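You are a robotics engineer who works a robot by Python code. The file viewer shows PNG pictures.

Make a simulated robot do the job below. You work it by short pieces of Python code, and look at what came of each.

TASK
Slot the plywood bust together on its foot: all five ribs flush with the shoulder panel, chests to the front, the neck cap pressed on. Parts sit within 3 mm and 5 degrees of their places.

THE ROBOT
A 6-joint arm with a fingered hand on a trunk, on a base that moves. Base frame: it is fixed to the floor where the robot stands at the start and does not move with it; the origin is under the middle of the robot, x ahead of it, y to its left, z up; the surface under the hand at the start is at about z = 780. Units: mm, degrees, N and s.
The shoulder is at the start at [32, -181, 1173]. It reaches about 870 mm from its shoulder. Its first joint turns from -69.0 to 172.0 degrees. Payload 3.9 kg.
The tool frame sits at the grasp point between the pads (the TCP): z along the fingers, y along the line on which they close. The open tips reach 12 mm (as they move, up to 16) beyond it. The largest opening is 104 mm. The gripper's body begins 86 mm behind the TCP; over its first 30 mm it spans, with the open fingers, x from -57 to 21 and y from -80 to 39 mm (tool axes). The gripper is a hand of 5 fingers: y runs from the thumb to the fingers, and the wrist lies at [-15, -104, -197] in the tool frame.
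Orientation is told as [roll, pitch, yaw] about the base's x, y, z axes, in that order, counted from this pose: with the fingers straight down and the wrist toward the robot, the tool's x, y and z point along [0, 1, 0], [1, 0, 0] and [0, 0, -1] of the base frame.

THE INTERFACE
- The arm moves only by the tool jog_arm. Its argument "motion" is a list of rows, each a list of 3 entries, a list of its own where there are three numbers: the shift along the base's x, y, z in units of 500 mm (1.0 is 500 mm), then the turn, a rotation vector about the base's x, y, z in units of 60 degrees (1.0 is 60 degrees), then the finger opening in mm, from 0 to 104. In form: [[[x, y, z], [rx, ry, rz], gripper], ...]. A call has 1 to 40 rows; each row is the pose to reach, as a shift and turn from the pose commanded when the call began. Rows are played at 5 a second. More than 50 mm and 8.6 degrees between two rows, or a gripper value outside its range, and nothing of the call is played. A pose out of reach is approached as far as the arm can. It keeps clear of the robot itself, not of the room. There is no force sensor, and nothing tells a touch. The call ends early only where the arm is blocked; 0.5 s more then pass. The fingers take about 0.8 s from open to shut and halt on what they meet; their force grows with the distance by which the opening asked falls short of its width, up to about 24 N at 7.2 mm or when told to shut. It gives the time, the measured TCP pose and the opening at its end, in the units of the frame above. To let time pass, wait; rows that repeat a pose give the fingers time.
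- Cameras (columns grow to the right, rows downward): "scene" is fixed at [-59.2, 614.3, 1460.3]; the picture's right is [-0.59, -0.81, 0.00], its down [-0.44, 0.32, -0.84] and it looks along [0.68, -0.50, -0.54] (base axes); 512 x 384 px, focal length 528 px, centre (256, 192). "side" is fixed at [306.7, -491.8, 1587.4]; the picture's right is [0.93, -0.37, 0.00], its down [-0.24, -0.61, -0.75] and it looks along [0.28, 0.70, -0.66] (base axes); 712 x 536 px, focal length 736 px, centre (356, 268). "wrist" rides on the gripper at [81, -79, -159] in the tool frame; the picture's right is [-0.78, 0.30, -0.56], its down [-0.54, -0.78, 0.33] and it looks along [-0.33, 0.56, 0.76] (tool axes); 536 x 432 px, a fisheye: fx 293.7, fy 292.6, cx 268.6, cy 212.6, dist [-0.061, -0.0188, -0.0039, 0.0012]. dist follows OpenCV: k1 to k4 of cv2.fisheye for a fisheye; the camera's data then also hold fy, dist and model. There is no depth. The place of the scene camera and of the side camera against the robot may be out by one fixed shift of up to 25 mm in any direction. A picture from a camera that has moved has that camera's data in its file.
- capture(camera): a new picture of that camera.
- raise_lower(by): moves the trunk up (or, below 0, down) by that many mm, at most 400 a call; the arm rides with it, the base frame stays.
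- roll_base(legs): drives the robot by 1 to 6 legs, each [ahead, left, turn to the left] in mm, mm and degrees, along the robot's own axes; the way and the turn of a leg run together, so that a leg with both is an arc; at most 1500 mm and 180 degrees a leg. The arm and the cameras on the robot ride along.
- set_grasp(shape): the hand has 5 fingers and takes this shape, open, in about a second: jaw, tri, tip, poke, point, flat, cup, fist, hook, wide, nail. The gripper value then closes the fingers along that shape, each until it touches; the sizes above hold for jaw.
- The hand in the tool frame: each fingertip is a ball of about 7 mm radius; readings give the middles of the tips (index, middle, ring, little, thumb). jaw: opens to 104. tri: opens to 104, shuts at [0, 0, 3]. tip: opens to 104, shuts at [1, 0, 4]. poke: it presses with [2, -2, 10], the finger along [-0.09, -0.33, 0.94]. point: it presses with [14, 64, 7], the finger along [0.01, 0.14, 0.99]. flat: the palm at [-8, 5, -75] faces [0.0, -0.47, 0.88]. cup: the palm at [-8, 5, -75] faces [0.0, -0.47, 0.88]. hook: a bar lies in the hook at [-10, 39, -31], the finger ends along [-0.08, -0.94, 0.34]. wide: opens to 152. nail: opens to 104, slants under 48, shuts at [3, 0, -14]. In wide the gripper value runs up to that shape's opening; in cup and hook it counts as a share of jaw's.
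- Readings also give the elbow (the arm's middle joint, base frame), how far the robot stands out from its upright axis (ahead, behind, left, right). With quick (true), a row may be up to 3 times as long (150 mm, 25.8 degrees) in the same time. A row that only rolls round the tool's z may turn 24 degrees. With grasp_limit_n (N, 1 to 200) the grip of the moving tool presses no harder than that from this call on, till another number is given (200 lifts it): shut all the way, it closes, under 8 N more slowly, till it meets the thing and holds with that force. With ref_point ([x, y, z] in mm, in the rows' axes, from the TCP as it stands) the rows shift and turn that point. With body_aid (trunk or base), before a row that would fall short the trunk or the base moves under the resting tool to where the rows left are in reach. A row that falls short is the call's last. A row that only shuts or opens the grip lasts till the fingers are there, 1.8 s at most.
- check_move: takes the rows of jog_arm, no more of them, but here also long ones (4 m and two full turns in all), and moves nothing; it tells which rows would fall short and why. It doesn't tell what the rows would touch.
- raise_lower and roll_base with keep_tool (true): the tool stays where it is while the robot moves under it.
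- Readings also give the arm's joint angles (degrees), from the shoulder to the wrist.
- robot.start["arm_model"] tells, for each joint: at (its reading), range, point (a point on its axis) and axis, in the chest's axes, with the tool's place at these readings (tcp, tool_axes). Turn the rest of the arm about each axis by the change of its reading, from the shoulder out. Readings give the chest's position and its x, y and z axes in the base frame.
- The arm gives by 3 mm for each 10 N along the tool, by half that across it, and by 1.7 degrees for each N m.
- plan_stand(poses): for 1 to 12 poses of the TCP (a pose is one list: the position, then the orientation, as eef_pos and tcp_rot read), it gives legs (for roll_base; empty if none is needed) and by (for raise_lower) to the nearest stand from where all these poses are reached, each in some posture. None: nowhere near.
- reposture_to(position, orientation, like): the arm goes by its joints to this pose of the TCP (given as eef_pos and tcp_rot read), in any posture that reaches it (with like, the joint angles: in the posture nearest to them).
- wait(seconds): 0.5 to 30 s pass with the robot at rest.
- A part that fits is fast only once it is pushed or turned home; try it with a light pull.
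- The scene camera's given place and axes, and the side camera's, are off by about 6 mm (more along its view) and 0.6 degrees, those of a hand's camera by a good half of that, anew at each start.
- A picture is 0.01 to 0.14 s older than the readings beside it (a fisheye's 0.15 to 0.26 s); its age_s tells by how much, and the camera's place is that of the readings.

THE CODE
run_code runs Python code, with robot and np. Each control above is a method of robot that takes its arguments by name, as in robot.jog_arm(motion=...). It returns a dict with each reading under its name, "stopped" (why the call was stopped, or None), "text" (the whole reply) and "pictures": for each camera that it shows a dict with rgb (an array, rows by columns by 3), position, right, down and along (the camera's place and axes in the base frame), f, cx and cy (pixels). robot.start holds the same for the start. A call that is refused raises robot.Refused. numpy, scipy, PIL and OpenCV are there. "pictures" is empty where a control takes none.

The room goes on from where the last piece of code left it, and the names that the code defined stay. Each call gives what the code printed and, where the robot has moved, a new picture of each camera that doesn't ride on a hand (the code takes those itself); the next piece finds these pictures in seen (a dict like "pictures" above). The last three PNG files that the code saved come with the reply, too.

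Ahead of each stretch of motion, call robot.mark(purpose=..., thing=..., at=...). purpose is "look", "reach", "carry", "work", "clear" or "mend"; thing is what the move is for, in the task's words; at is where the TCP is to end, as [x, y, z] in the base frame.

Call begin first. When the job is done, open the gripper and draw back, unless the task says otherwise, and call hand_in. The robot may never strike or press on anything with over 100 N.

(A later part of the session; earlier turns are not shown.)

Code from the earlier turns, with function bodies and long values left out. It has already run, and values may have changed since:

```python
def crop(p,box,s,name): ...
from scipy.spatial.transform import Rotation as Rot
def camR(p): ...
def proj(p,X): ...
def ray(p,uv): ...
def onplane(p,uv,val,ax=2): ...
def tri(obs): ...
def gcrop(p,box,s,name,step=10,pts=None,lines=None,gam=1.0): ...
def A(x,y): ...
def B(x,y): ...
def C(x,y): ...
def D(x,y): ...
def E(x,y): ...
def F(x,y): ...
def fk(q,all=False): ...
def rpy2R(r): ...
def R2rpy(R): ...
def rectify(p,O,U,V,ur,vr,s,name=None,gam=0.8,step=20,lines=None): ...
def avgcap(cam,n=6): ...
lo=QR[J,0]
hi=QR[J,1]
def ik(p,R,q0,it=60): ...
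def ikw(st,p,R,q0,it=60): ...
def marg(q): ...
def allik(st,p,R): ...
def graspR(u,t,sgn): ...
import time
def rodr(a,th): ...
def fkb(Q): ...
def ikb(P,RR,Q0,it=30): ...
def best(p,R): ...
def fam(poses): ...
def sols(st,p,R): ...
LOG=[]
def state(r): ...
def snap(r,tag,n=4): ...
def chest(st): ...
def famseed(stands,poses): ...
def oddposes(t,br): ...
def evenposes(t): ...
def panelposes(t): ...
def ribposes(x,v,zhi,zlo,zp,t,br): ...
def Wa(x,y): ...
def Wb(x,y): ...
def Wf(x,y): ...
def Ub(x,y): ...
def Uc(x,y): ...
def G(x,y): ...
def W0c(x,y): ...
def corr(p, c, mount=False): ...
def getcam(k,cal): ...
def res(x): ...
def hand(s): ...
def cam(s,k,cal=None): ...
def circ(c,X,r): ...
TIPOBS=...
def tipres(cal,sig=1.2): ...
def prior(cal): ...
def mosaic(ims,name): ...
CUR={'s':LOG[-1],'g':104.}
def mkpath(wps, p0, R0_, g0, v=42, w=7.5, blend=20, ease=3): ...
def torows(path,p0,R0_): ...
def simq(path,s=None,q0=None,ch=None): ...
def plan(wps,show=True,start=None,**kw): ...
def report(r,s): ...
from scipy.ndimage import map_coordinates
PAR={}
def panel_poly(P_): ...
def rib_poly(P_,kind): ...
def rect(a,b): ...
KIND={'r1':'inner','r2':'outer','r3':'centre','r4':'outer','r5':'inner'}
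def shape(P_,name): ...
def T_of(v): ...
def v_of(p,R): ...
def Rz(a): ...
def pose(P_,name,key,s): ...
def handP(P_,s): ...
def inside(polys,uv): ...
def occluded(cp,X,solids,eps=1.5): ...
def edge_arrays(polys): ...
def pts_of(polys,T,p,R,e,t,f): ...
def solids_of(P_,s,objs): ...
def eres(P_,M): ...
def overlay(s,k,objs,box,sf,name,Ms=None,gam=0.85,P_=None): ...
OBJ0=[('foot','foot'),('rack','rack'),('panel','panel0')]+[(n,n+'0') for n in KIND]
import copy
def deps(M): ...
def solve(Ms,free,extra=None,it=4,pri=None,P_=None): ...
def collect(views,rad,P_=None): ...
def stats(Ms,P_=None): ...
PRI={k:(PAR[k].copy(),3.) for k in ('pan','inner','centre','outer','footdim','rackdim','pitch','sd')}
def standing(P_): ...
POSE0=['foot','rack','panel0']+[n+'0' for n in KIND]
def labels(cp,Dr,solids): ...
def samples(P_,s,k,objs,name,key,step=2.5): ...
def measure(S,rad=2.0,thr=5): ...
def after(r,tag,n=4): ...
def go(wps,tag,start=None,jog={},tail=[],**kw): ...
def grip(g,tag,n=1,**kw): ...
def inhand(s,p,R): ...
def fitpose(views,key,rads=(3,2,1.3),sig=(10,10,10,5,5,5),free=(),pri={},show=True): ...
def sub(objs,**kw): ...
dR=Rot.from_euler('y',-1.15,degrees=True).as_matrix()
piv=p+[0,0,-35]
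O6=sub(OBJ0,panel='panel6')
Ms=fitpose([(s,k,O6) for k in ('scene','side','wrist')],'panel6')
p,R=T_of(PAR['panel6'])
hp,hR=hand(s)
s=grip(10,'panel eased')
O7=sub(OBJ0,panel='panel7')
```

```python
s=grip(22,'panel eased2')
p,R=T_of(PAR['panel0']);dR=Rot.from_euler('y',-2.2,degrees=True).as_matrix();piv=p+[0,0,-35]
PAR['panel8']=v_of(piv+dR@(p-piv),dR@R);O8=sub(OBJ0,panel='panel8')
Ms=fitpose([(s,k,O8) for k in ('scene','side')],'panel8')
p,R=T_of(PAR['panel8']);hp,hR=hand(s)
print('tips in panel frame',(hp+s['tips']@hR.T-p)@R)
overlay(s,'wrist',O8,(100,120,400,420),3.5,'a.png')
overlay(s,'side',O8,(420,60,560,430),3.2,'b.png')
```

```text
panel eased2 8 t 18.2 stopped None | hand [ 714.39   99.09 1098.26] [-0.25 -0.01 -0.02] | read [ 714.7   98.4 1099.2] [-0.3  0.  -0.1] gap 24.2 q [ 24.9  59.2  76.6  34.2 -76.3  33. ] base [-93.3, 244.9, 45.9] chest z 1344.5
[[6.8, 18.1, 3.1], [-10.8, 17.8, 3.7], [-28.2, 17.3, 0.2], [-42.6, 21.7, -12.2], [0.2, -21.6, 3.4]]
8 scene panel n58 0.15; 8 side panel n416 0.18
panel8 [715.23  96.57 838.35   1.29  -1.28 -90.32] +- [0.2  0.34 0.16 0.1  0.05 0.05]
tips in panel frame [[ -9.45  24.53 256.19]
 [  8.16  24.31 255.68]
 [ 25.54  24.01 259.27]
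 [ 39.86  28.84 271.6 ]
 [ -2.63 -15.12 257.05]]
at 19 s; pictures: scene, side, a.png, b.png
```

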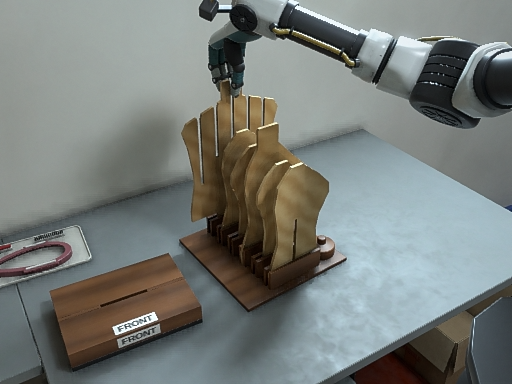

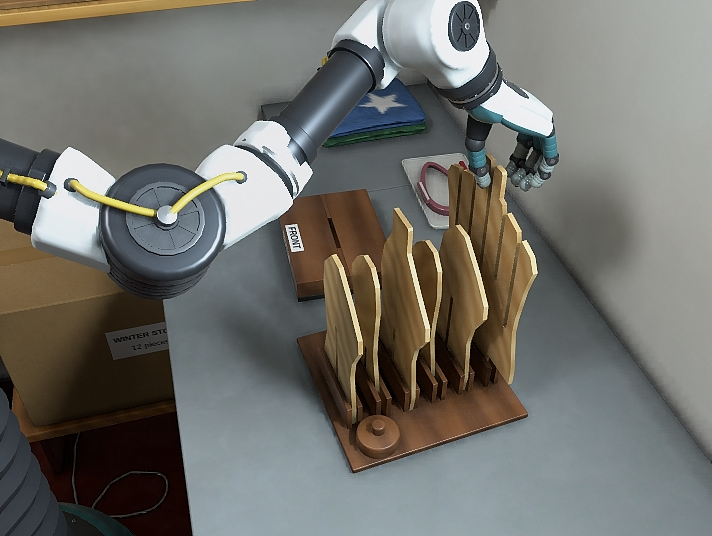

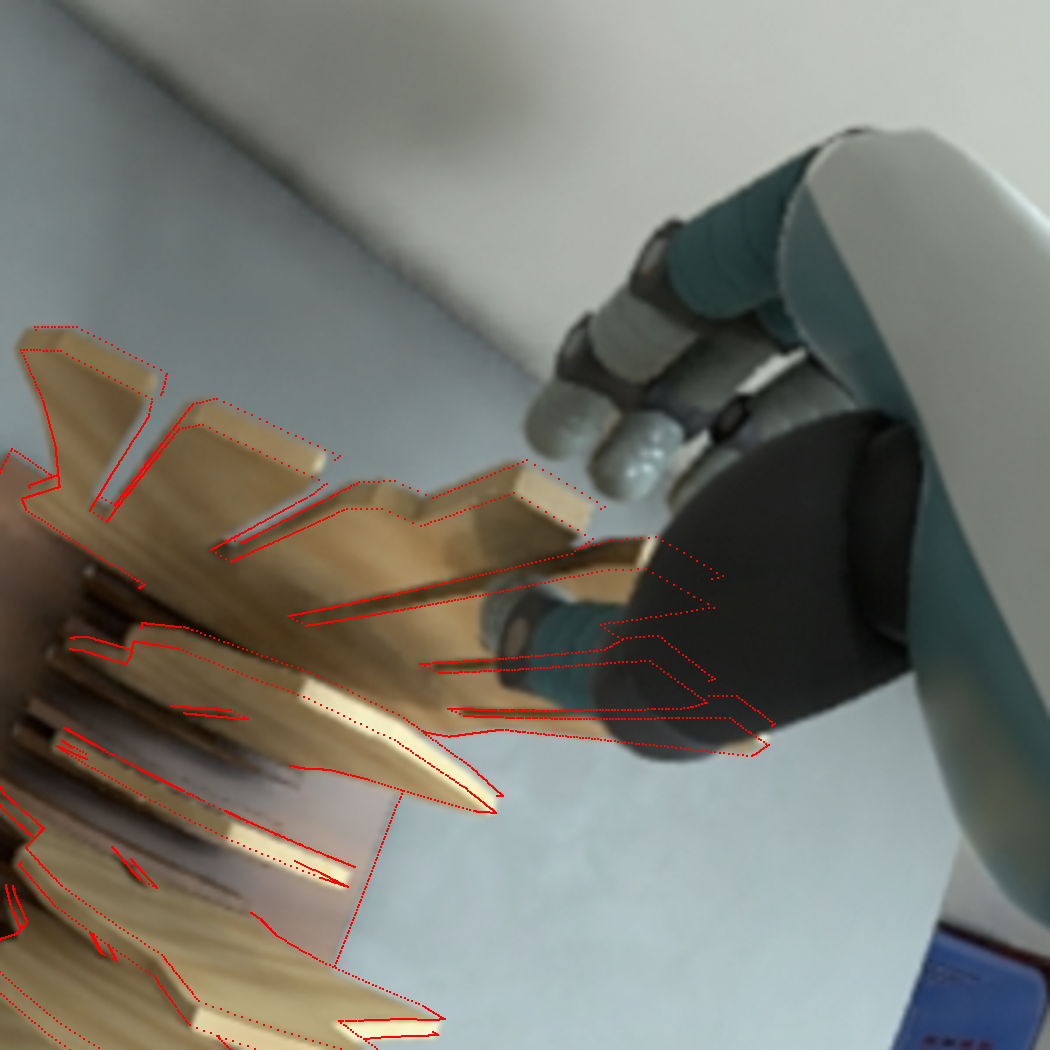

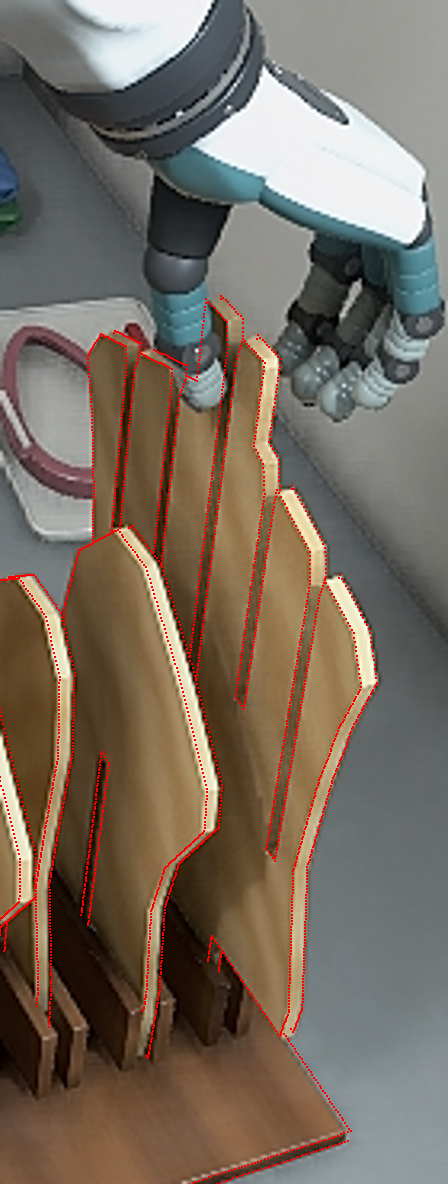

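```python
def handP(P_,s):
    if 'hand' not in s: s['hand']=hand(s)
    p,R=s['hand'];d=P_.get('d_%d'%s['i'])
    if d is None: return p,R
    return p+d[3:],Rot.from_rotvec(np.radians(d[:3])).as_matrix()@R
def camP(P_,s,k):
    c=cam(s,k,P_['cal'])
    if k=='wrist':
        p1,R1=handP(P_,s);p0,R0_=s['hand'];dR=R1@R0_.T
        c['position']=p1+dR@(c['position']-p0)
        for a in ('right','down','along'): c[a]=dR@c[a]
    return c
def eres(P_,M):
    polys,T=shape(P_,M['name']);p,R=pose(P_,M['name'],M['key'],M['s']);c=camP(P_,M['s'],M['k'])
    return ((proj(c,pts_of(polys,T,p,R,M['e'],M['t'],M['f']))-M['tgt'])*M['nr']).sum(1)
def deps(M):
    n=M['name'];d=['cal',M['key']]
    if (M['k']=='wrist')!=M['key'].startswith('h_'): d.append('d_%d'%M['s']['i'])
    if n=='panel': d+=['pan','tab','T','sw','pitch','sd']
    elif n in KIND: d+=[KIND[n],'mouth','T','sw','sd']
    elif n=='foot': d+=['footdim']
    elif n=='rack': d+=['rackdim']
    return d
_cam0=cam
class _CP:  # lets samples() and overlay() use the corrected wrist pose
    pass
import inspect
def cam(s,k,cal=None,raw=False):
    cal=PAR['cal'] if cal is None else cal
    c=corr(s[k],{'scene':cal[0:6],'side':cal[6:12],'wrist':cal[12:18]}[k],k=='wrist')
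    if k=='wrist':
        p1,R1=handP(PAR,s);p0,R0_=s['hand'];dR=R1@R0_.T
        c['position']=p1+dR@(c['position']-p0)
        for a in ('right','down','along'): c[a]=dR@c[a]
    return c
def camP(P_,s,k): return cam(s,k,P_['cal'])
# differences between the two pose sources
df=np.array([np.r_[np.degrees(Rot.from_matrix(s['R']@hand(s)[1].T).as_rotvec()),(s['p']-hand(s)[0])@s['R']] for s in LOG]);print(df,df.mean(0),df.std(0))
def addd(s):
    # prior for the true pose: the mean of the camera's pose and the reading
    hp,hR=hand(s);m=np.r_[np.degrees(Rot.from_matrix(s['R']@hR.T).as_rotvec()),s['p']-hp-hR@BIAS]/2
    k='d_%d'%s['i'];PRI[k]=(m,[.07,.07,.07,.55,.55,.55])
    if k not in PAR: PAR[k]=m.copy()
    return k
BIAS=df.mean(0)[3:]
for i,s in enumerate(LOG): s['i']=i;PAR.pop('d_%d'%i,None);addd(s)
for n in list(KIND)+['rack']: PAR[n+'8']=PAR[n+'0' if n!='rack' else 'rack'].copy();PAR[n+'8'][0]-=1.2
OBJ8=[('foot','foot'),('rack','rack8'),('panel','panel8')]+[(n,n+'8') for n in KIND]
def standing8(P_):
    r=[]
    for n in KIND:
        p,R=T_of(P_[n+'8']);r+=[(p[2]-P_['rack'][2])/0.3,R[2,0]/0.002,R[0,0]/0.008,R[0,2]/0.02]
    return np.array(r+[(P_['rack8'][2]-P_['rack'][2])/0.05])
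POSE8=['rack8','panel8']+[n+'8' for n in KIND]
VIEWS=[(LOG[3],'scene',OBJ0,None),(LOG[4],'side',OBJ0,None)]+[(LOG[i],'wrist',OBJ0,None) for i in (0,1,2,3,4,5)]+[(LOG[8],k,OBJ8,None) for k in ('scene','side','wrist')]
FREE=['cal','T','sw','pitch','sd','pan','inner','centre','outer','footdim','rackdim']+POSE0+POSE8+['d_%d'%i for i in (0,1,2,3,4,5,8)]
EX=[(lambda P_:np.r_[prior(P_['cal']),tipres(P_['cal'],1.5)],['cal','d_3']),(standing,POSE0),(standing8,POSE8+['rack'])]
def tipres(cal,sig=1.2):
    r=[]
    for i,k,f,uv in TIPOBS:
        s=LOG[i];p,R=handP(PAR,s);X=p+R@s['tips'][f];c=cam(s,k,cal)
        r.append((proj(c,X)[0]-uv)*np.linalg.norm(X-c['position'])/c['f']/sig)
    return np.concatenate(r)
t0=time.time()
for rad in (2.5,1.6,1.2):
    Ms=collect(VIEWS,rad);SDV=solve(Ms,FREE,EX,2,PRI)
print(time.time()-t0);stats([M for M in Ms if M['s']['i']>=5])
for f in FREE:
    if len(PAR[f])<20: print(f,PAR[f])
s=LOG[8];p,R=T_of(PAR['panel8']);hp,hR=handP(PAR,s);print(hp,R2rpy(hR))
print('tips in panel frame',(hp+s['tips']@hR.T-p)@R)
overlay(s,'wrist',OBJ8,(100,120,400,420),3.5,'a.png',Ms)
```

```text
[[-0.09 -0.   -0.05  0.61 -2.09 -1.2 ]
 [ 0.06  0.03  0.11  1.67 -1.77  0.52]
 [ 0.03 -0.03 -0.03 -0.42 -1.81 -0.9 ]
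 [-0.    0.01 -0.02  1.25 -1.5  -1.17]
 [ 0.1  -0.24 -0.04  0.38  0.49 -1.08]
 [ 0.13  0.02 -0.1   2.13 -0.45  0.09]
 [ 0.02  0.05 -0.01  1.22 -2.43  0.29]
 [-0.05 -0.06 -0.09 -1.   -0.7  -2.08]
 [-0.05  0.01 -0.08 -0.69  0.31 -0.93]] [ 0.02 -0.02 -0.04  0.57 -1.11 -0.72] [0.07 0.08 0.06 1.03 1.   0.8 ]
17.760845184326172
5 wrist foot n71 0.26; 5 wrist rack n60 0.38; 5 wrist panel n257 0.29; 5 wrist r1 n8 0.17; 5 wrist r2 n22 0.29; 5 wrist r3 n113 0.17; 5 wrist r4 n6 0.10; 5 wrist r5 n65 0.19; 8 scene foot n157 0.11; 8 scene rack n61 0.21; 8 scene panel n53 0.18; 8 scene r1 n105 0.16; 8 scene r2 n42 0.27; 8 scene r3 n68 0.17; 8 scene r4 n27 0.12; 8 scene r5 n33 0.23; 8 side foot n130 0.25; 8 side rack n95 0.18; 8 side panel n420 0.18; 8 side r1 n124 0.10; 8 side r2 n85 0.21; 8 side r3 n157 0.12; 8 side r4 n77 0.16; 8 side r5 n134 0.16; 8 wrist foot n69 0.24; 8 wrist rack n66 0.44; 8 wrist panel n253 0.29; 8 wrist r1 n7 0.17; 8 wrist r2 n24 0.36; 8 wrist r3 n113 0.14; 8 wrist r4 n11 0.22; 8 wrist r5 n74 0.24
cal [ -0.02   0.17  -0.19   1.84 -14.38   2.24   0.22   0.36   0.57  -0.36 -12.8   -4.81  -0.27   0.5   -0.41   4.69   0.06   5.48]
T [6.1]
sw [6.85]
pitch [36.04 71.91]
sd [100.72 130.08  80.71]
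footdim [220.09 159.59  37.73  80.88   6.71]
rackdim [240.37 250.1    6.43]
foot [613.13 393.18 820.69  -8.24]
rack [616.89  99.28 787.    -0.26]
panel0 [717.35  98.68 837.84   0.08   0.09 -90.25]
r10 [517.05  99.33 787.03  -0.07   0.05 -90.32]
r20 [557.25  99.01 787.02  -0.02   0.02  89.87]
r30 [597.15  98.57 787.11  -0.05   0.02 -90.3 ]
r40 [637.24  98.6  787.02  -0.     0.01  89.77]
r50 [677.17  98.53 786.93  -0.02   0.07 -90.28]
rack8 [615.68  99.17 787.    -0.31]
panel8 [715.    97.44 838.06   1.21  -1.14 -90.27]
r18 [515.49  99.   787.08  -0.07   0.06 -90.28]
r28 [555.63  98.7  786.96   0.11   0.05  89.89]
r38 [595.38  98.33 786.92  -0.07   0.12 -90.25]
r48 [635.56  98.25 786.96   0.09   0.08  90.03]
r58 [675.68  98.38 786.83  -0.08   0.09 -90.34]
d_0 [-0.09 -0.01 -0.03 -0.5  -0.16 -0.13]
d_1 [ 0.01 -0.01  0.03  0.07  0.47 -0.79]
d_2 [ 0.07 -0.04 -0.05 -0.99 -0.21  0.57]
d_3 [-0.03 -0.02  0.1   0.62  0.51 -0.33]
d_4 [ 0.02 -0.03  0.03  0.46  0.46  0.02]
d_5 [ 0.11  0.02 -0.11  0.11  0.74  0.13]
d_8 [-0.   -0.03 -0.07  0.64 -0.94  0.36]
[ 715.03   98.15 1098.62] [-0.25 -0.03 -0.09]
tips in panel frame [[ -7.77  24.82 256.87]
 [  9.84  24.57 256.37]
 [ 27.22  24.21 259.97]
 [ 41.54  28.97 272.33]
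 [ -1.04 -14.85 257.62]]
at 19 s; pictures: a.png
```

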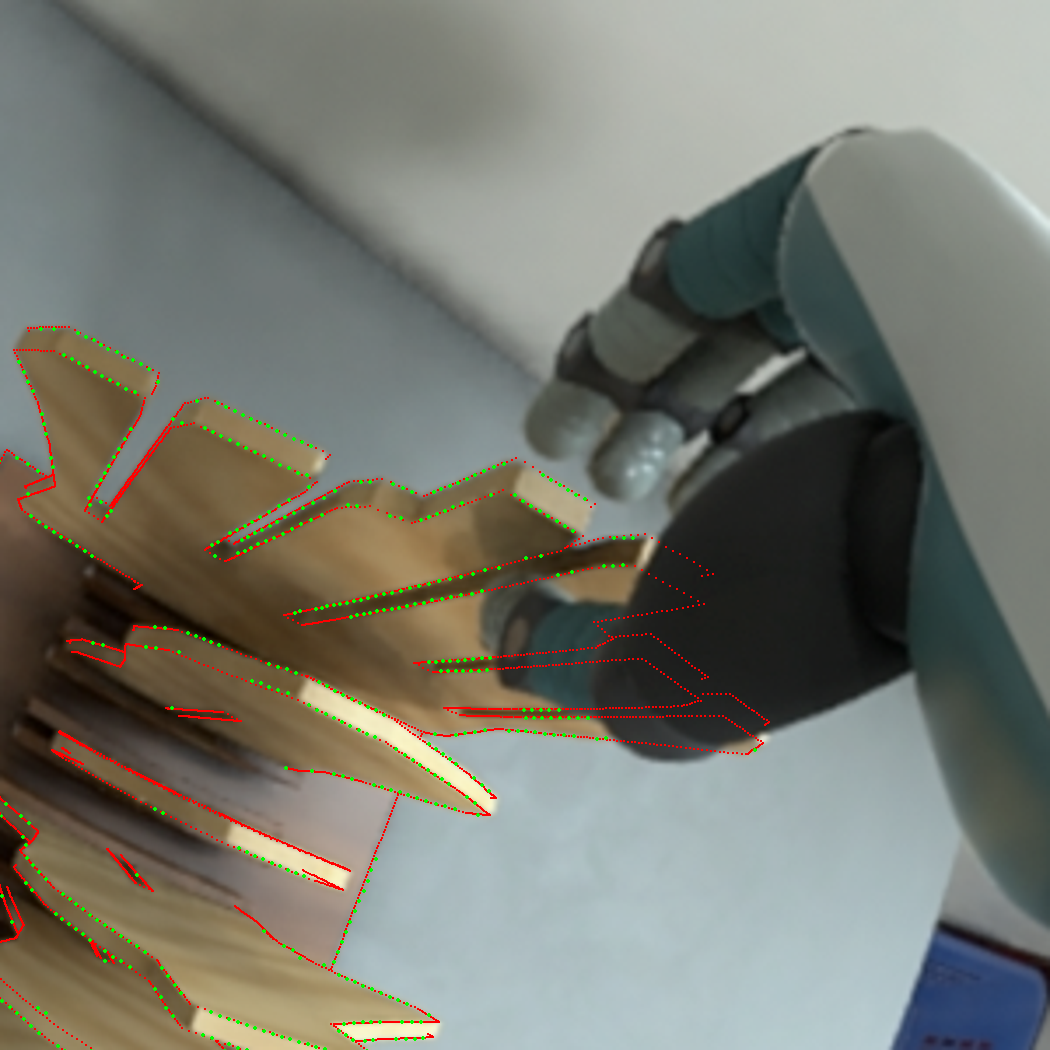

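```python
def here(): 
    s=CUR['s'];addd(s);return handP(PAR,s)
def plan(wps,show=True,start=None,**kw):
    p0,R0_=start or here();path=mkpath(wps,p0,R0_,CUR['g'],**kw);rows=torows(path,p0,R0_)
    if show:
        Q=simq(path);print('rows',len(rows),'ik ok',Q[:,6].all(),'margin',np.minimum(Q[:,:6]-lo,hi-Q[:,:6]).min(0).round(),'max step',np.abs(np.diff(Q[:,:6],axis=0)).max().round() if len(Q)>1 else 0,'end',Q[-1,:6].round())
    return path,rows
hp,hR=here()
robot.mark(purpose='mend',thing='shoulder panel',at=[715,81,1067])
s=go([(hp+[0,-17.3,-8],None,32),(hp+[0,-17.3,-31.5],rpy2R([0,0,-0.3]),30)],'panel regrip',v=20,blend=10,tail=[16,8,0])
print(s['tips'].tolist());addd(s)
p,R=T_of(PAR['panel0']);PAR['panel9']=v_of(p+[-1.4,-0.3,0],R);O9=sub(OBJ8,panel='panel9')
Ms=fitpose([(s,k,O9) for k in ('scene','side','wrist')],'panel9',free=['d_%d'%s['i']])
p,R=T_of(PAR['panel9']);hp,hR=handP(PAR,s);print(hp,R2rpy(hR))
print('tips in panel frame',(hp+s['tips']@hR.T-p)@R)
overlay(s,'wrist',O9,(100,120,400,420),3.5,'a.png',Ms)
overlay(s,'side',O9,(440,100,570,260),6,'b.png')
```

```text
rows 5 ik ok True margin [ 86.  82.  69. 127.  40. 139.] max step 2.0 end [ 20.  60.  74.  36. -70.  33.]
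panel regrip 9 t 21.9 stopped None | hand [ 716.02   81.65 1067.93] [ 0.32 -0.13 -0.32] | read [ 714.6   81.6 1069.4] [ 0.4 -0.3 -0.5] gap 9.8 q [ 19.3  60.9  75.1  36.8 -70.   34.7] base [-93.2, 244.9, 45.9] chest z 1344.6
[[6.9, 9.5, 3.0], [-10.6, 10.9, 3.0], [-27.4, 11.4, -0.3], [-42.9, 9.7, -11.9], [1.1, -5.6, 0.0]]
9 scene panel n28 0.14; 9 side panel n454 0.18; 9 wrist panel n359 0.32
panel9 [716.38  97.79 838.1   -0.62   0.67 -90.69] +- [0.17 0.25 0.19 0.07 0.04 0.04]
[ 715.74   81.83 1068.12] [ 0.35 -0.29 -0.49]
tips in panel frame [[  8.89   5.79 227.22]
 [ 26.39   7.25 227.15]
 [ 43.2    7.75 230.36]
 [ 58.78   5.88 241.84]
 [ 14.76  -9.34 229.89]]
at 22 s; pictures: scene, side, a.png, b.png
```

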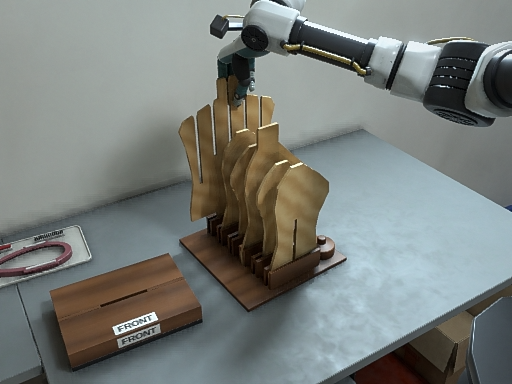

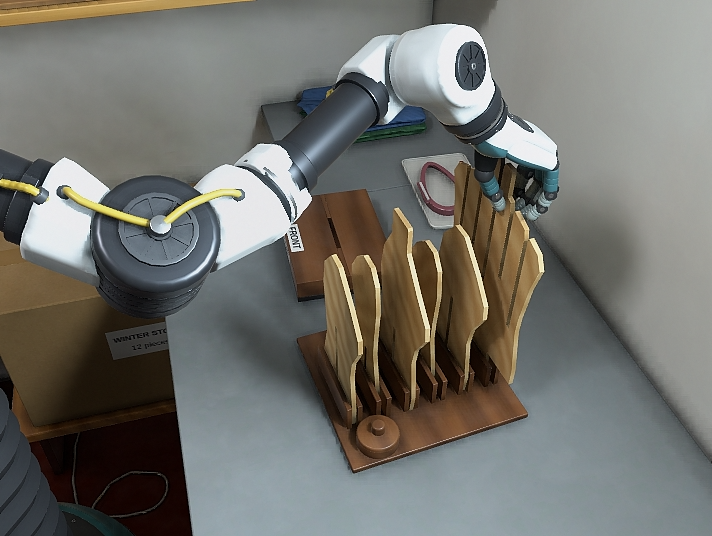

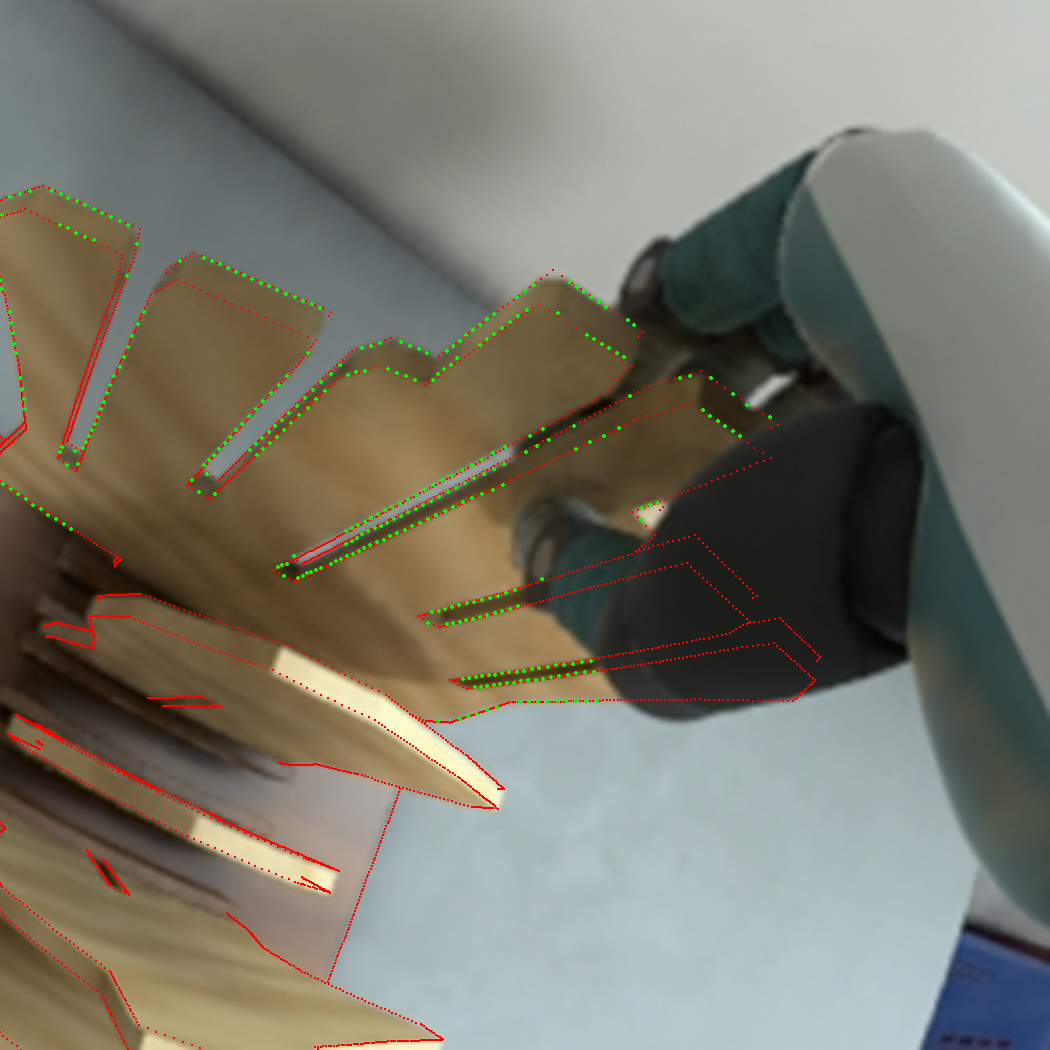

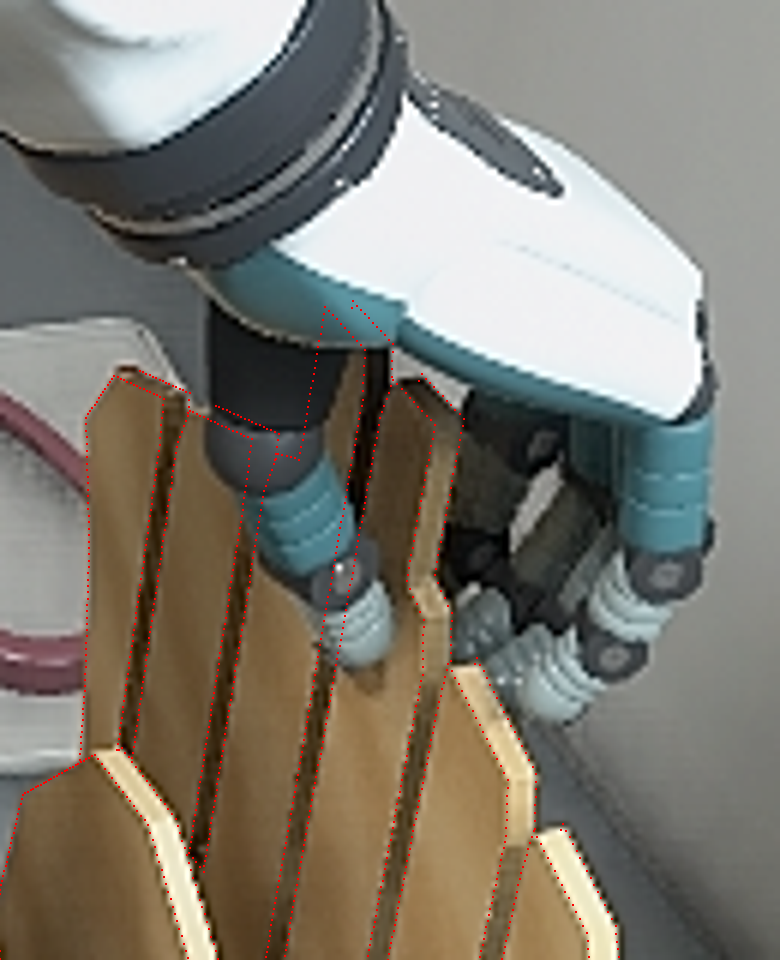

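```python
robot.mark(purpose='carry',thing='shoulder panel',at=[611,377,1050])
hp,hR=here();p,R=T_of(PAR['panel9']);PAR['h_panel']=v_of(*inhand(CUR['s'],p,R))
s=go([(hp+[0,0,62],None,0)],'panel lifted',v=16)
print(s['tips'].tolist());addd(s)
OH=sub(OBJ8,panel='h_panel')
overlay(s,'wrist',OH,(60,120,400,420),3.3,'a.png')
overlay(s,'side',OH,(420,60,580,420),3.2,'b.png')
overlay(s,'scene',OH,(160,10,300,240),5,'c.png')
```

```text
rows 6 ik ok True margin [ 87.  83.  68. 126.  38. 138.] max step 2.0 end [ 26.  63.  76.  38. -77.  32.]
panel lifted 10 t 23.4 stopped None | hand [ 717.5    82.99 1129.9 ] [ 0.26 -0.13 -0.47] | read [ 716.1   83.  1131. ] [ 0.3 -0.2 -0.6] gap 6.8 q [ 25.6  63.5  77.3  38.4 -77.9  33.1] base [-93.2, 244.9, 45.9] chest z 1344.5
[[7.4, 11.2, 3.7], [-9.5, 10.8, 2.6], [-28.6, 10.1, -1.1], [-42.7, 8.2, -12.4], [2.0, -3.8, 0.5]]
at 23 s; pictures: scene, side, a.png, b.png, c.png
```

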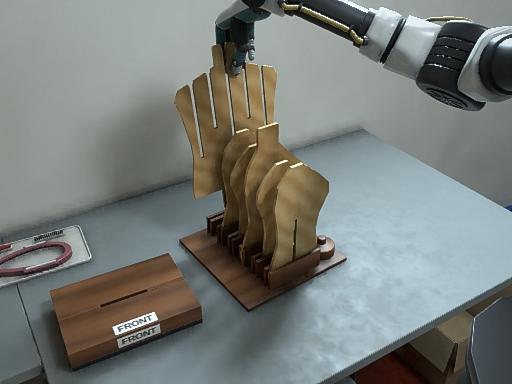

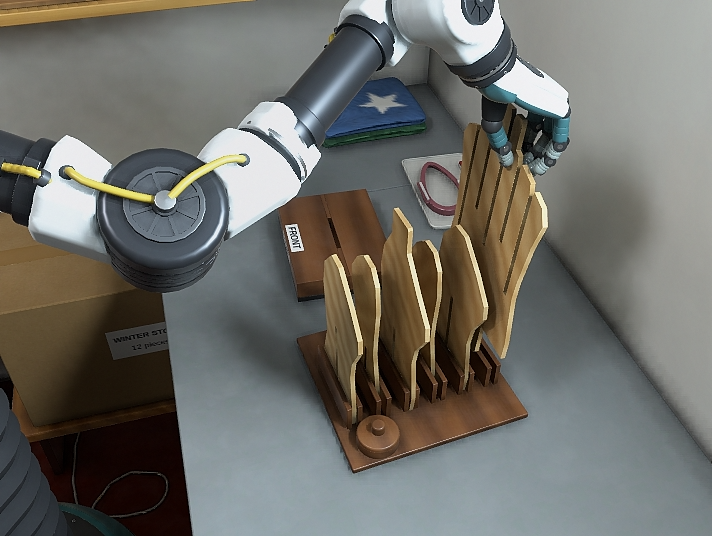

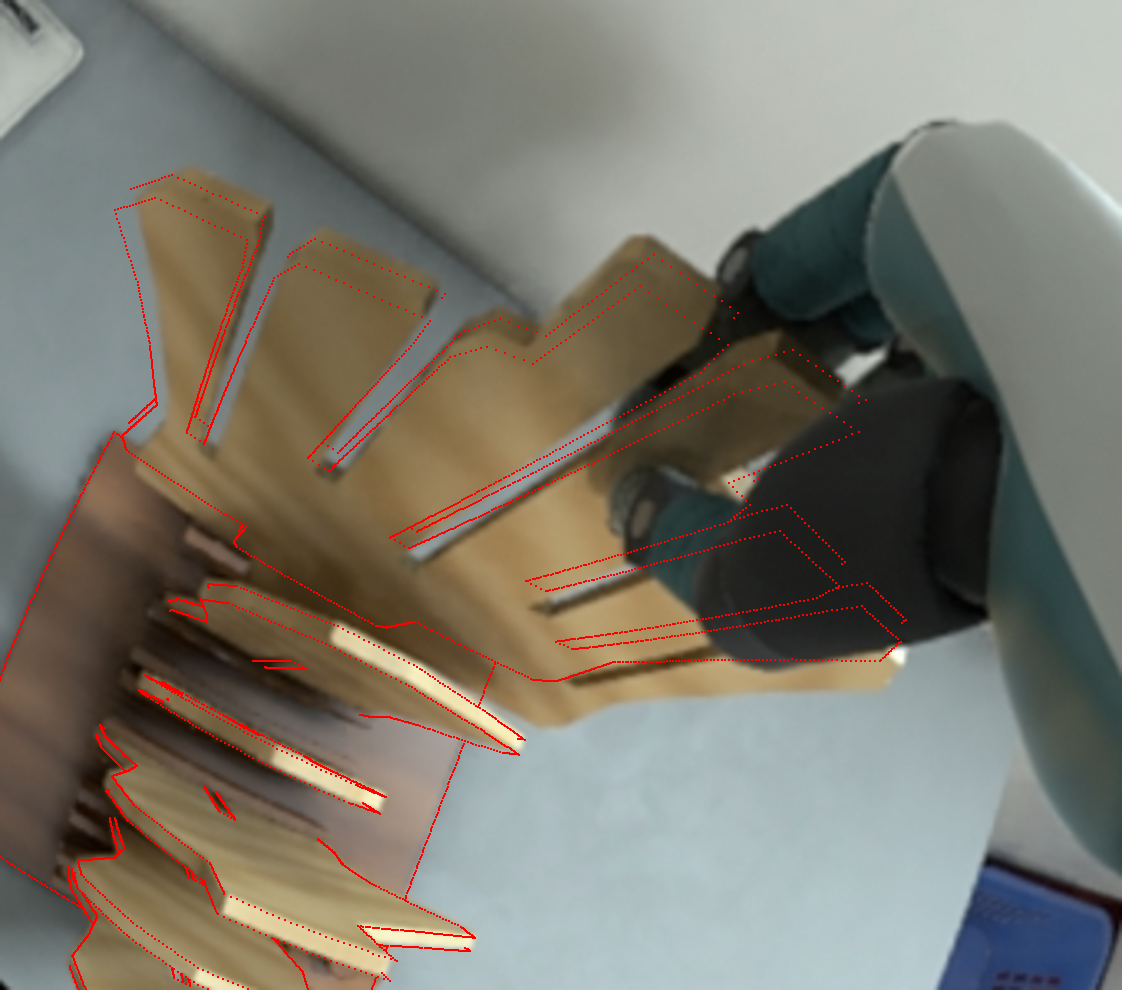

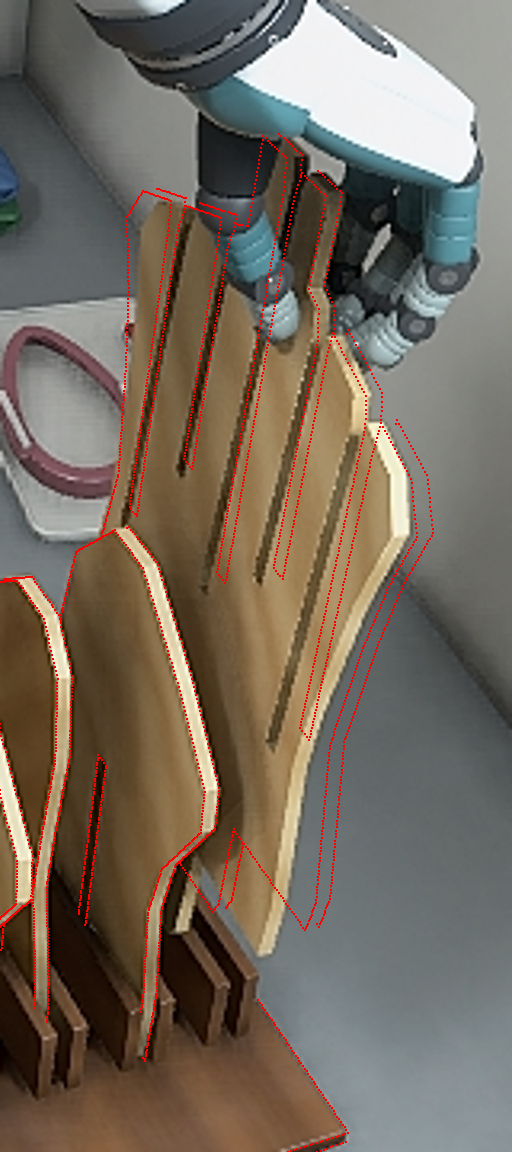

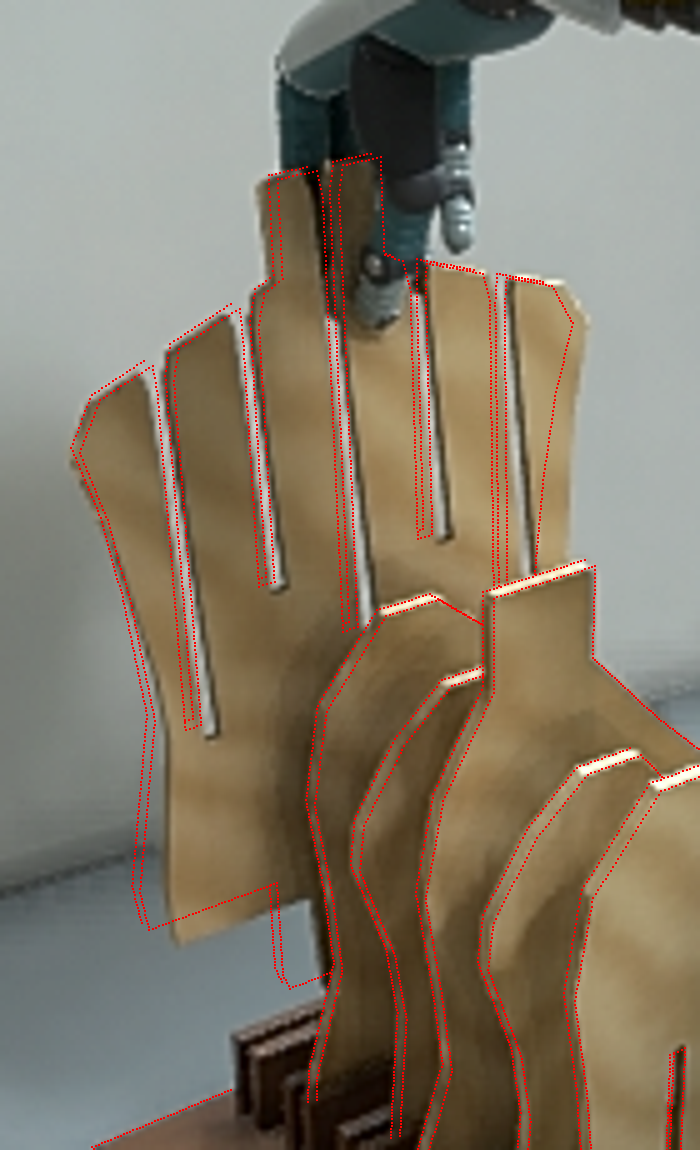

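```python
from scipy.ndimage import gaussian_filter
def coarse(views,key,piv_local,ang=7,sh=4,n=2500,seed=0):
    name=[n_ for v in views for n_,k in v[2] if k==key][0];rng=np.random.default_rng(seed)
    data=[]
    for s,k,objs in views:
        S=samples(PAR,s,k,objs,name,key,step=4)
        if S is None or len(S['e'])<5: continue
        m=S['typ']!=1
        if m.sum()<5: continue
        polys,T=shape(PAR,name);Xl=pts_of(polys,T,np.zeros(3),np.eye(3),S['e'][m],S['t'][m],S['f'][m])
        img=s[k]['rgb'].astype(float);ch=np.dstack([(img[...,0]-img[...,2])/(img.sum(2)+40)*600,img.mean(2)*0.5])
        Gs={}
        for sg in (2.5,1.4,0.8):
            Gs[sg]=[(gaussian_filter(ch[...,j],sg,order=(0,1))*sg,gaussian_filter(ch[...,j],sg,order=(1,0))*sg) for j in (0,1)]
        data.append((s,cam(s,k),Xl,S['nr'][m],S['grey'][m],Gs))
    p0,R0_=T_of(PAR[key]);piv=p0+R0_@np.array(piv_local,float)
    def mk(d):
        dR=Rot.from_rotvec(np.radians(d[:3])).as_matrix();return piv+dR@(p0-piv)+d[3:],dR@R0_
    def score(d,sg):
        p,R=mk(d);tot=0
        for s,c,Xl,nr,grey,Gs in data:
            X=p+Xl@R.T
            if key.startswith('h_'): hp,hR=handP(PAR,s);X=hp+X@hR.T
            uv=proj(c,X)-0.5;co=[uv[:,1],uv[:,0]]
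            g=[map_coordinates(a,co,order=1)*nr[:,0]+map_coordinates(b,co,order=1)*nr[:,1] for a,b in Gs[sg]]
            tot+=(np.where(grey,np.clip(-g[0],-5,15),np.minimum(np.abs(g[0]),8))+np.minimum(np.abs(g[1]),6)).sum()/np.sqrt(len(uv))
        return tot
    sc_=np.array([ang]*3+[sh]*3,float)
    D_=np.vstack([np.zeros(6),rng.uniform(-1,1,(n,6))*sc_*[1,1,1,.5,.5,.5]]);sv=np.array([score(d,2.5) for d in D_])
    for sg,f in ((2.5,.2),(2.5,.1),(1.4,.07),(1.4,.04),(0.8,.025),(0.8,.012)):
        top=D_[np.argsort(-sv)[:10]];D_=np.vstack([top]+[t+rng.normal(size=(30,6))*sc_*f for t in top]);sv=np.array([score(d,sg) for d in D_])
    d=D_[sv.argmax()];PAR[key]=v_of(*mk(d));print('coarse',d,sv.max().round())
def allv(s,objs,ks=('scene','side','wrist')): return [(s,k,objs) for k in ks]
def worldpose(key,s):
    p,R=T_of(PAR[key])
    if key.startswith('h_'): hp,hR=handP(PAR,s);return hp+hR@p,hR@R
    return p,R
def ypr(R): return Rot.from_matrix(R).as_euler('xyz',degrees=True)
def fitall(views,free,pri={},rads=(2.2,1.6,1.2),extra=None,show=True):
    pr=dict(PRI);pr.update(pri)
    for rad in rads:
        Ms=collect([(s,k,o_,None) for s,k,o_ in views],rad);sv=solve(Ms,free,extra,3,pr)
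    if show: stats(Ms)
    return Ms,sv
s=LOG[10];t0=time.time()
coarse(allv(s,OH),'h_panel',[15,0,228]);print(time.time()-t0)
Ms,sv=fitall(allv(s,OH),['h_panel','d_10'])
print(PAR['h_panel'],sv);p,R=worldpose('h_panel',s);print(p,ypr(R))
overlay(s,'wrist',OH,(60,120,400,420),3.3,'a.png',Ms)
overlay(s,'side',OH,(420,60,580,420),3.2,'b.png')
overlay(s,'scene',OH,(160,10,300,240),5,'c.png')
```

```text
coarse [ 4.36 -1.79  4.62  0.23 -0.34  2.64] 493.0
4.746033191680908
10 scene foot n158 0.11; 10 scene rack n69 0.19; 10 scene panel n96 0.22; 10 scene r1 n102 0.26; 10 scene r2 n38 0.32; 10 scene r3 n69 0.28; 10 scene r4 n29 0.27; 10 scene r5 n30 0.13; 10 side foot n135 0.24; 10 side rack n99 0.17; 10 side panel n515 0.15; 10 side r1 n123 0.11; 10 side r2 n83 0.28; 10 side r3 n156 0.13; 10 side r4 n79 0.23; 10 side r5 n133 0.09; 10 wrist foot n63 0.23; 10 wrist rack n69 0.60; 10 wrist panel n338 0.61; 10 wrist r1 n12 0.53; 10 wrist r2 n45 0.77; 10 wrist r3 n94 0.34; 10 wrist r4 n20 0.11; 10 wrist r5 n69 0.48
[  8.63 -17.48 231.65  -7.06 177.53   8.58] {'h_panel': array([0.16, 0.13, 0.16, 0.07, 0.04, 0.07]), 'd_10': array([0.04, 0.04, 0.04, 0.09, 0.12, 0.18])}
[699.56  91.92 898.88] [ -5.39  -2.21 -95.01]
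at 23 s; pictures: a.png, b.png, c.png
```

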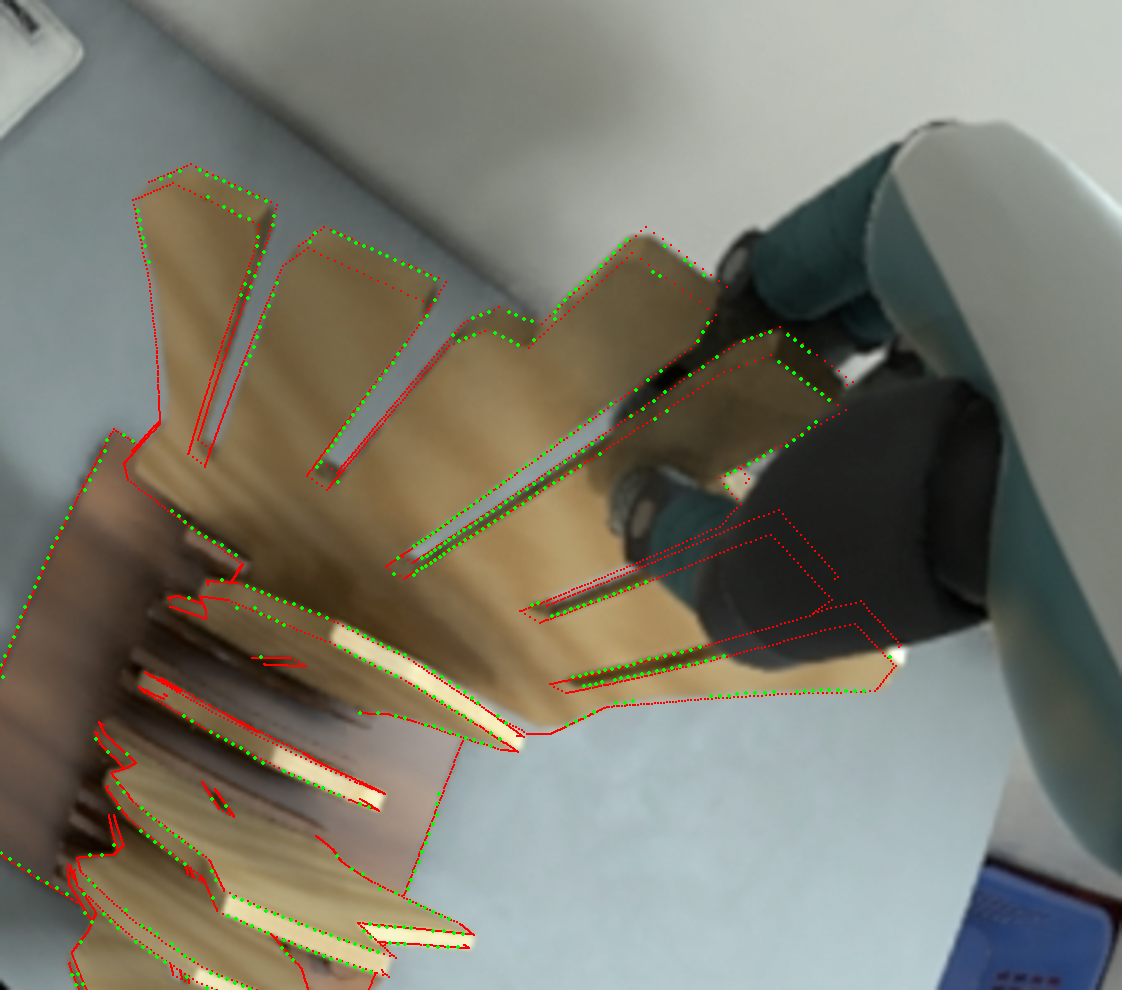

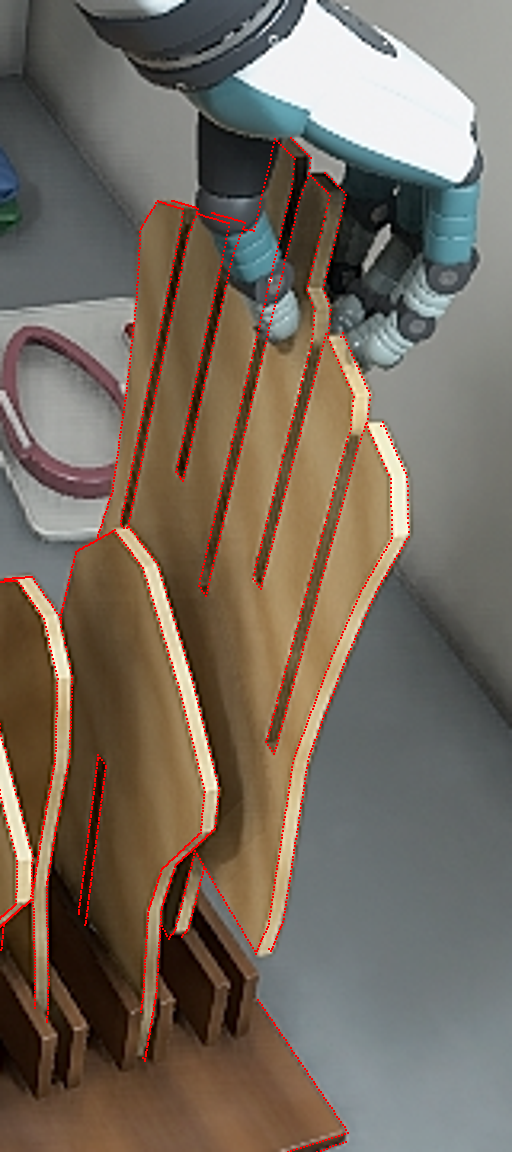

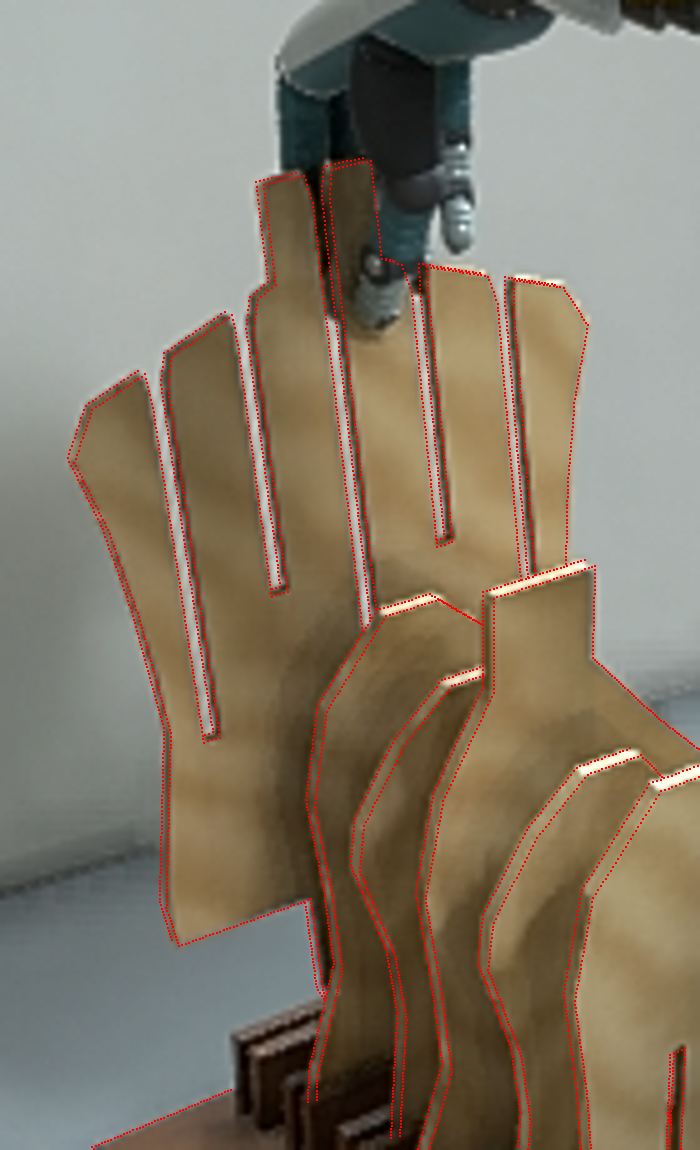

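```python
def resnap(s,n=6):
    old={k:s[k] for k in ('scene','side','wrist')}
    s['scene']=avgcap('scene',2);s['side']=avgcap('side',2);s['wrist']=avgcap('wrist',n)
    print('cam moved',s['wrist']['position']-old['wrist']['position'],[np.abs(s[k]['rgb'].astype(float)-old[k]['rgb']).max() for k in old])
    s.pop('hand',None);addd(s);return old
old=resnap(s)
print(robot.capture(camera='wrist').keys())
Ms,sv=fitall(allv(s,OH),['h_panel','d_10'])
print(PAR['h_panel'],PAR['d_10']);p,R=worldpose('h_panel',s);print(p,ypr(R))
keep=copy.deepcopy(PAR)
Ms,sv=fitall(allv(s,OH,['wrist']),['h_panel','d_10'])
print(PAR['h_panel'],PAR['d_10']);p,R=worldpose('h_panel',s);print(p,ypr(R))
PAR.update(keep)
```

```text
cam moved [0. 0. 0.] [np.float64(4.0), np.float64(4.0), np.float64(4.0)]
dict_keys(['stopped', 'text', 'taken', 'pictures'])
10 scene foot n157 0.10; 10 scene rack n70 0.20; 10 scene panel n96 0.23; 10 scene r1 n102 0.25; 10 scene r2 n38 0.32; 10 scene r3 n68 0.29; 10 scene r4 n29 0.25; 10 scene r5 n28 0.10; 10 side foot n135 0.25; 10 side rack n99 0.18; 10 side panel n514 0.15; 10 side r1 n123 0.11; 10 side r2 n83 0.28; 10 side r3 n156 0.13; 10 side r4 n79 0.23; 10 side r5 n133 0.09; 10 wrist foot n62 0.22; 10 wrist rack n69 0.56; 10 wrist panel n340 0.61; 10 wrist r1 n12 0.55; 10 wrist r2 n46 0.79; 10 wrist r3 n94 0.35; 10 wrist r4 n20 0.12; 10 wrist r5 n70 0.48
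[  8.64 -17.48 231.66  -7.06 177.53   8.59] [-0.14  0.06 -0.1  -0.8  -0.37  0.63]
[699.56  91.92 898.88] [ -5.39  -2.21 -95.01]
10 wrist foot n64 0.23; 10 wrist rack n67 0.39; 10 wrist panel n413 0.28; 10 wrist r1 n12 0.16; 10 wrist r2 n45 0.34; 10 wrist r3 n95 0.14; 10 wrist r4 n20 0.14; 10 wrist r5 n64 0.17
[  5.61 -13.19 231.37  -7.03 176.88   6.83] [-0.01  0.04 -0.08 -0.9  -1.15 -0.89]
[703.81  88.61 897.65] [ -4.24  -2.76 -94.99]
at 23 s; pictures: none, as the robot has not moved
```

```python
s=after(robot.wait(seconds=1.0),'panel settled',6);addd(s);print(s['tips'].tolist())
keep=copy.deepcopy(PAR)
for ks in (['wrist'],['scene','side'],['scene','side','wrist']):
    PAR.update(copy.deepcopy(keep))
    Ms,sv=fitall(allv(s,OH,ks),['h_panel','d_11'],rads=(3,2.2,1.6,1.2),show=len(ks)==3)
    print(ks,PAR['h_panel'],PAR['d_11']);p,R=worldpose('h_panel',s);print(p,ypr(R))
overlay(s,'wrist',OH,(60,120,400,420),3.3,'a.png',Ms)
```

```text
panel settled 11 t 24.4 stopped None | hand [ 717.31   82.99 1130.21] [ 0.26 -0.13 -0.46] | read [ 716.    83.  1131.3] [ 0.3 -0.2 -0.6] gap 6.7 q [ 25.6  63.5  77.4  38.4 -78.   33.1] base [-93.2, 244.9, 45.9] chest z 1344.5
[[5.6, 11.2, 3.9], [-9.5, 10.8, 2.6], [-27.8, 9.5, -0.6], [-42.7, 8.2, -12.4], [2.0, -3.8, 0.5]]
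['wrist'] [  7.03 -15.96 230.98  -7.92 177.14   7.96] [ 0.    0.06 -0.09 -0.55 -0.8   0.06]
[701.15  90.46 899.3 ] [ -4.98  -2.46 -95.56]
['scene', 'side'] [  6.82 -16.34 231.04  -8.41 177.16   7.9 ] [ 0.02 -0.04 -0.07 -0.1  -0.29  0.19]
[701.61  90.81 899.34] [ -4.84  -2.41 -95.86]
11 scene foot n158 0.11; 11 scene rack n70 0.21; 11 scene panel n107 0.23; 11 scene r1 n102 0.26; 11 scene r2 n38 0.31; 11 scene r3 n69 0.27; 11 scene r4 n30 0.25; 11 scene r5 n27 0.12; 11 side foot n135 0.24; 11 side rack n99 0.17; 11 side panel n520 0.14; 11 side r1 n123 0.11; 11 side r2 n83 0.28; 11 side r3 n156 0.13; 11 side r4 n79 0.22; 11 side r5 n133 0.09; 11 wrist foot n65 0.24; 11 wrist rack n66 0.47; 11 wrist panel n406 0.31; 11 wrist r1 n12 0.08; 11 wrist r2 n46 0.23; 11 wrist r3 n93 0.14; 11 wrist r4 n21 0.12; 11 wrist r5 n67 0.21
['scene', 'side', 'wrist'] [  7.16 -15.82 231.03  -8.15 177.14   7.89] [-0.03  0.04 -0.17 -0.61 -0.72  0.12]
[701.33  90.53 899.31] [ -4.91  -2.49 -95.79]
at 24 s; pictures: scene, side, a.png
```

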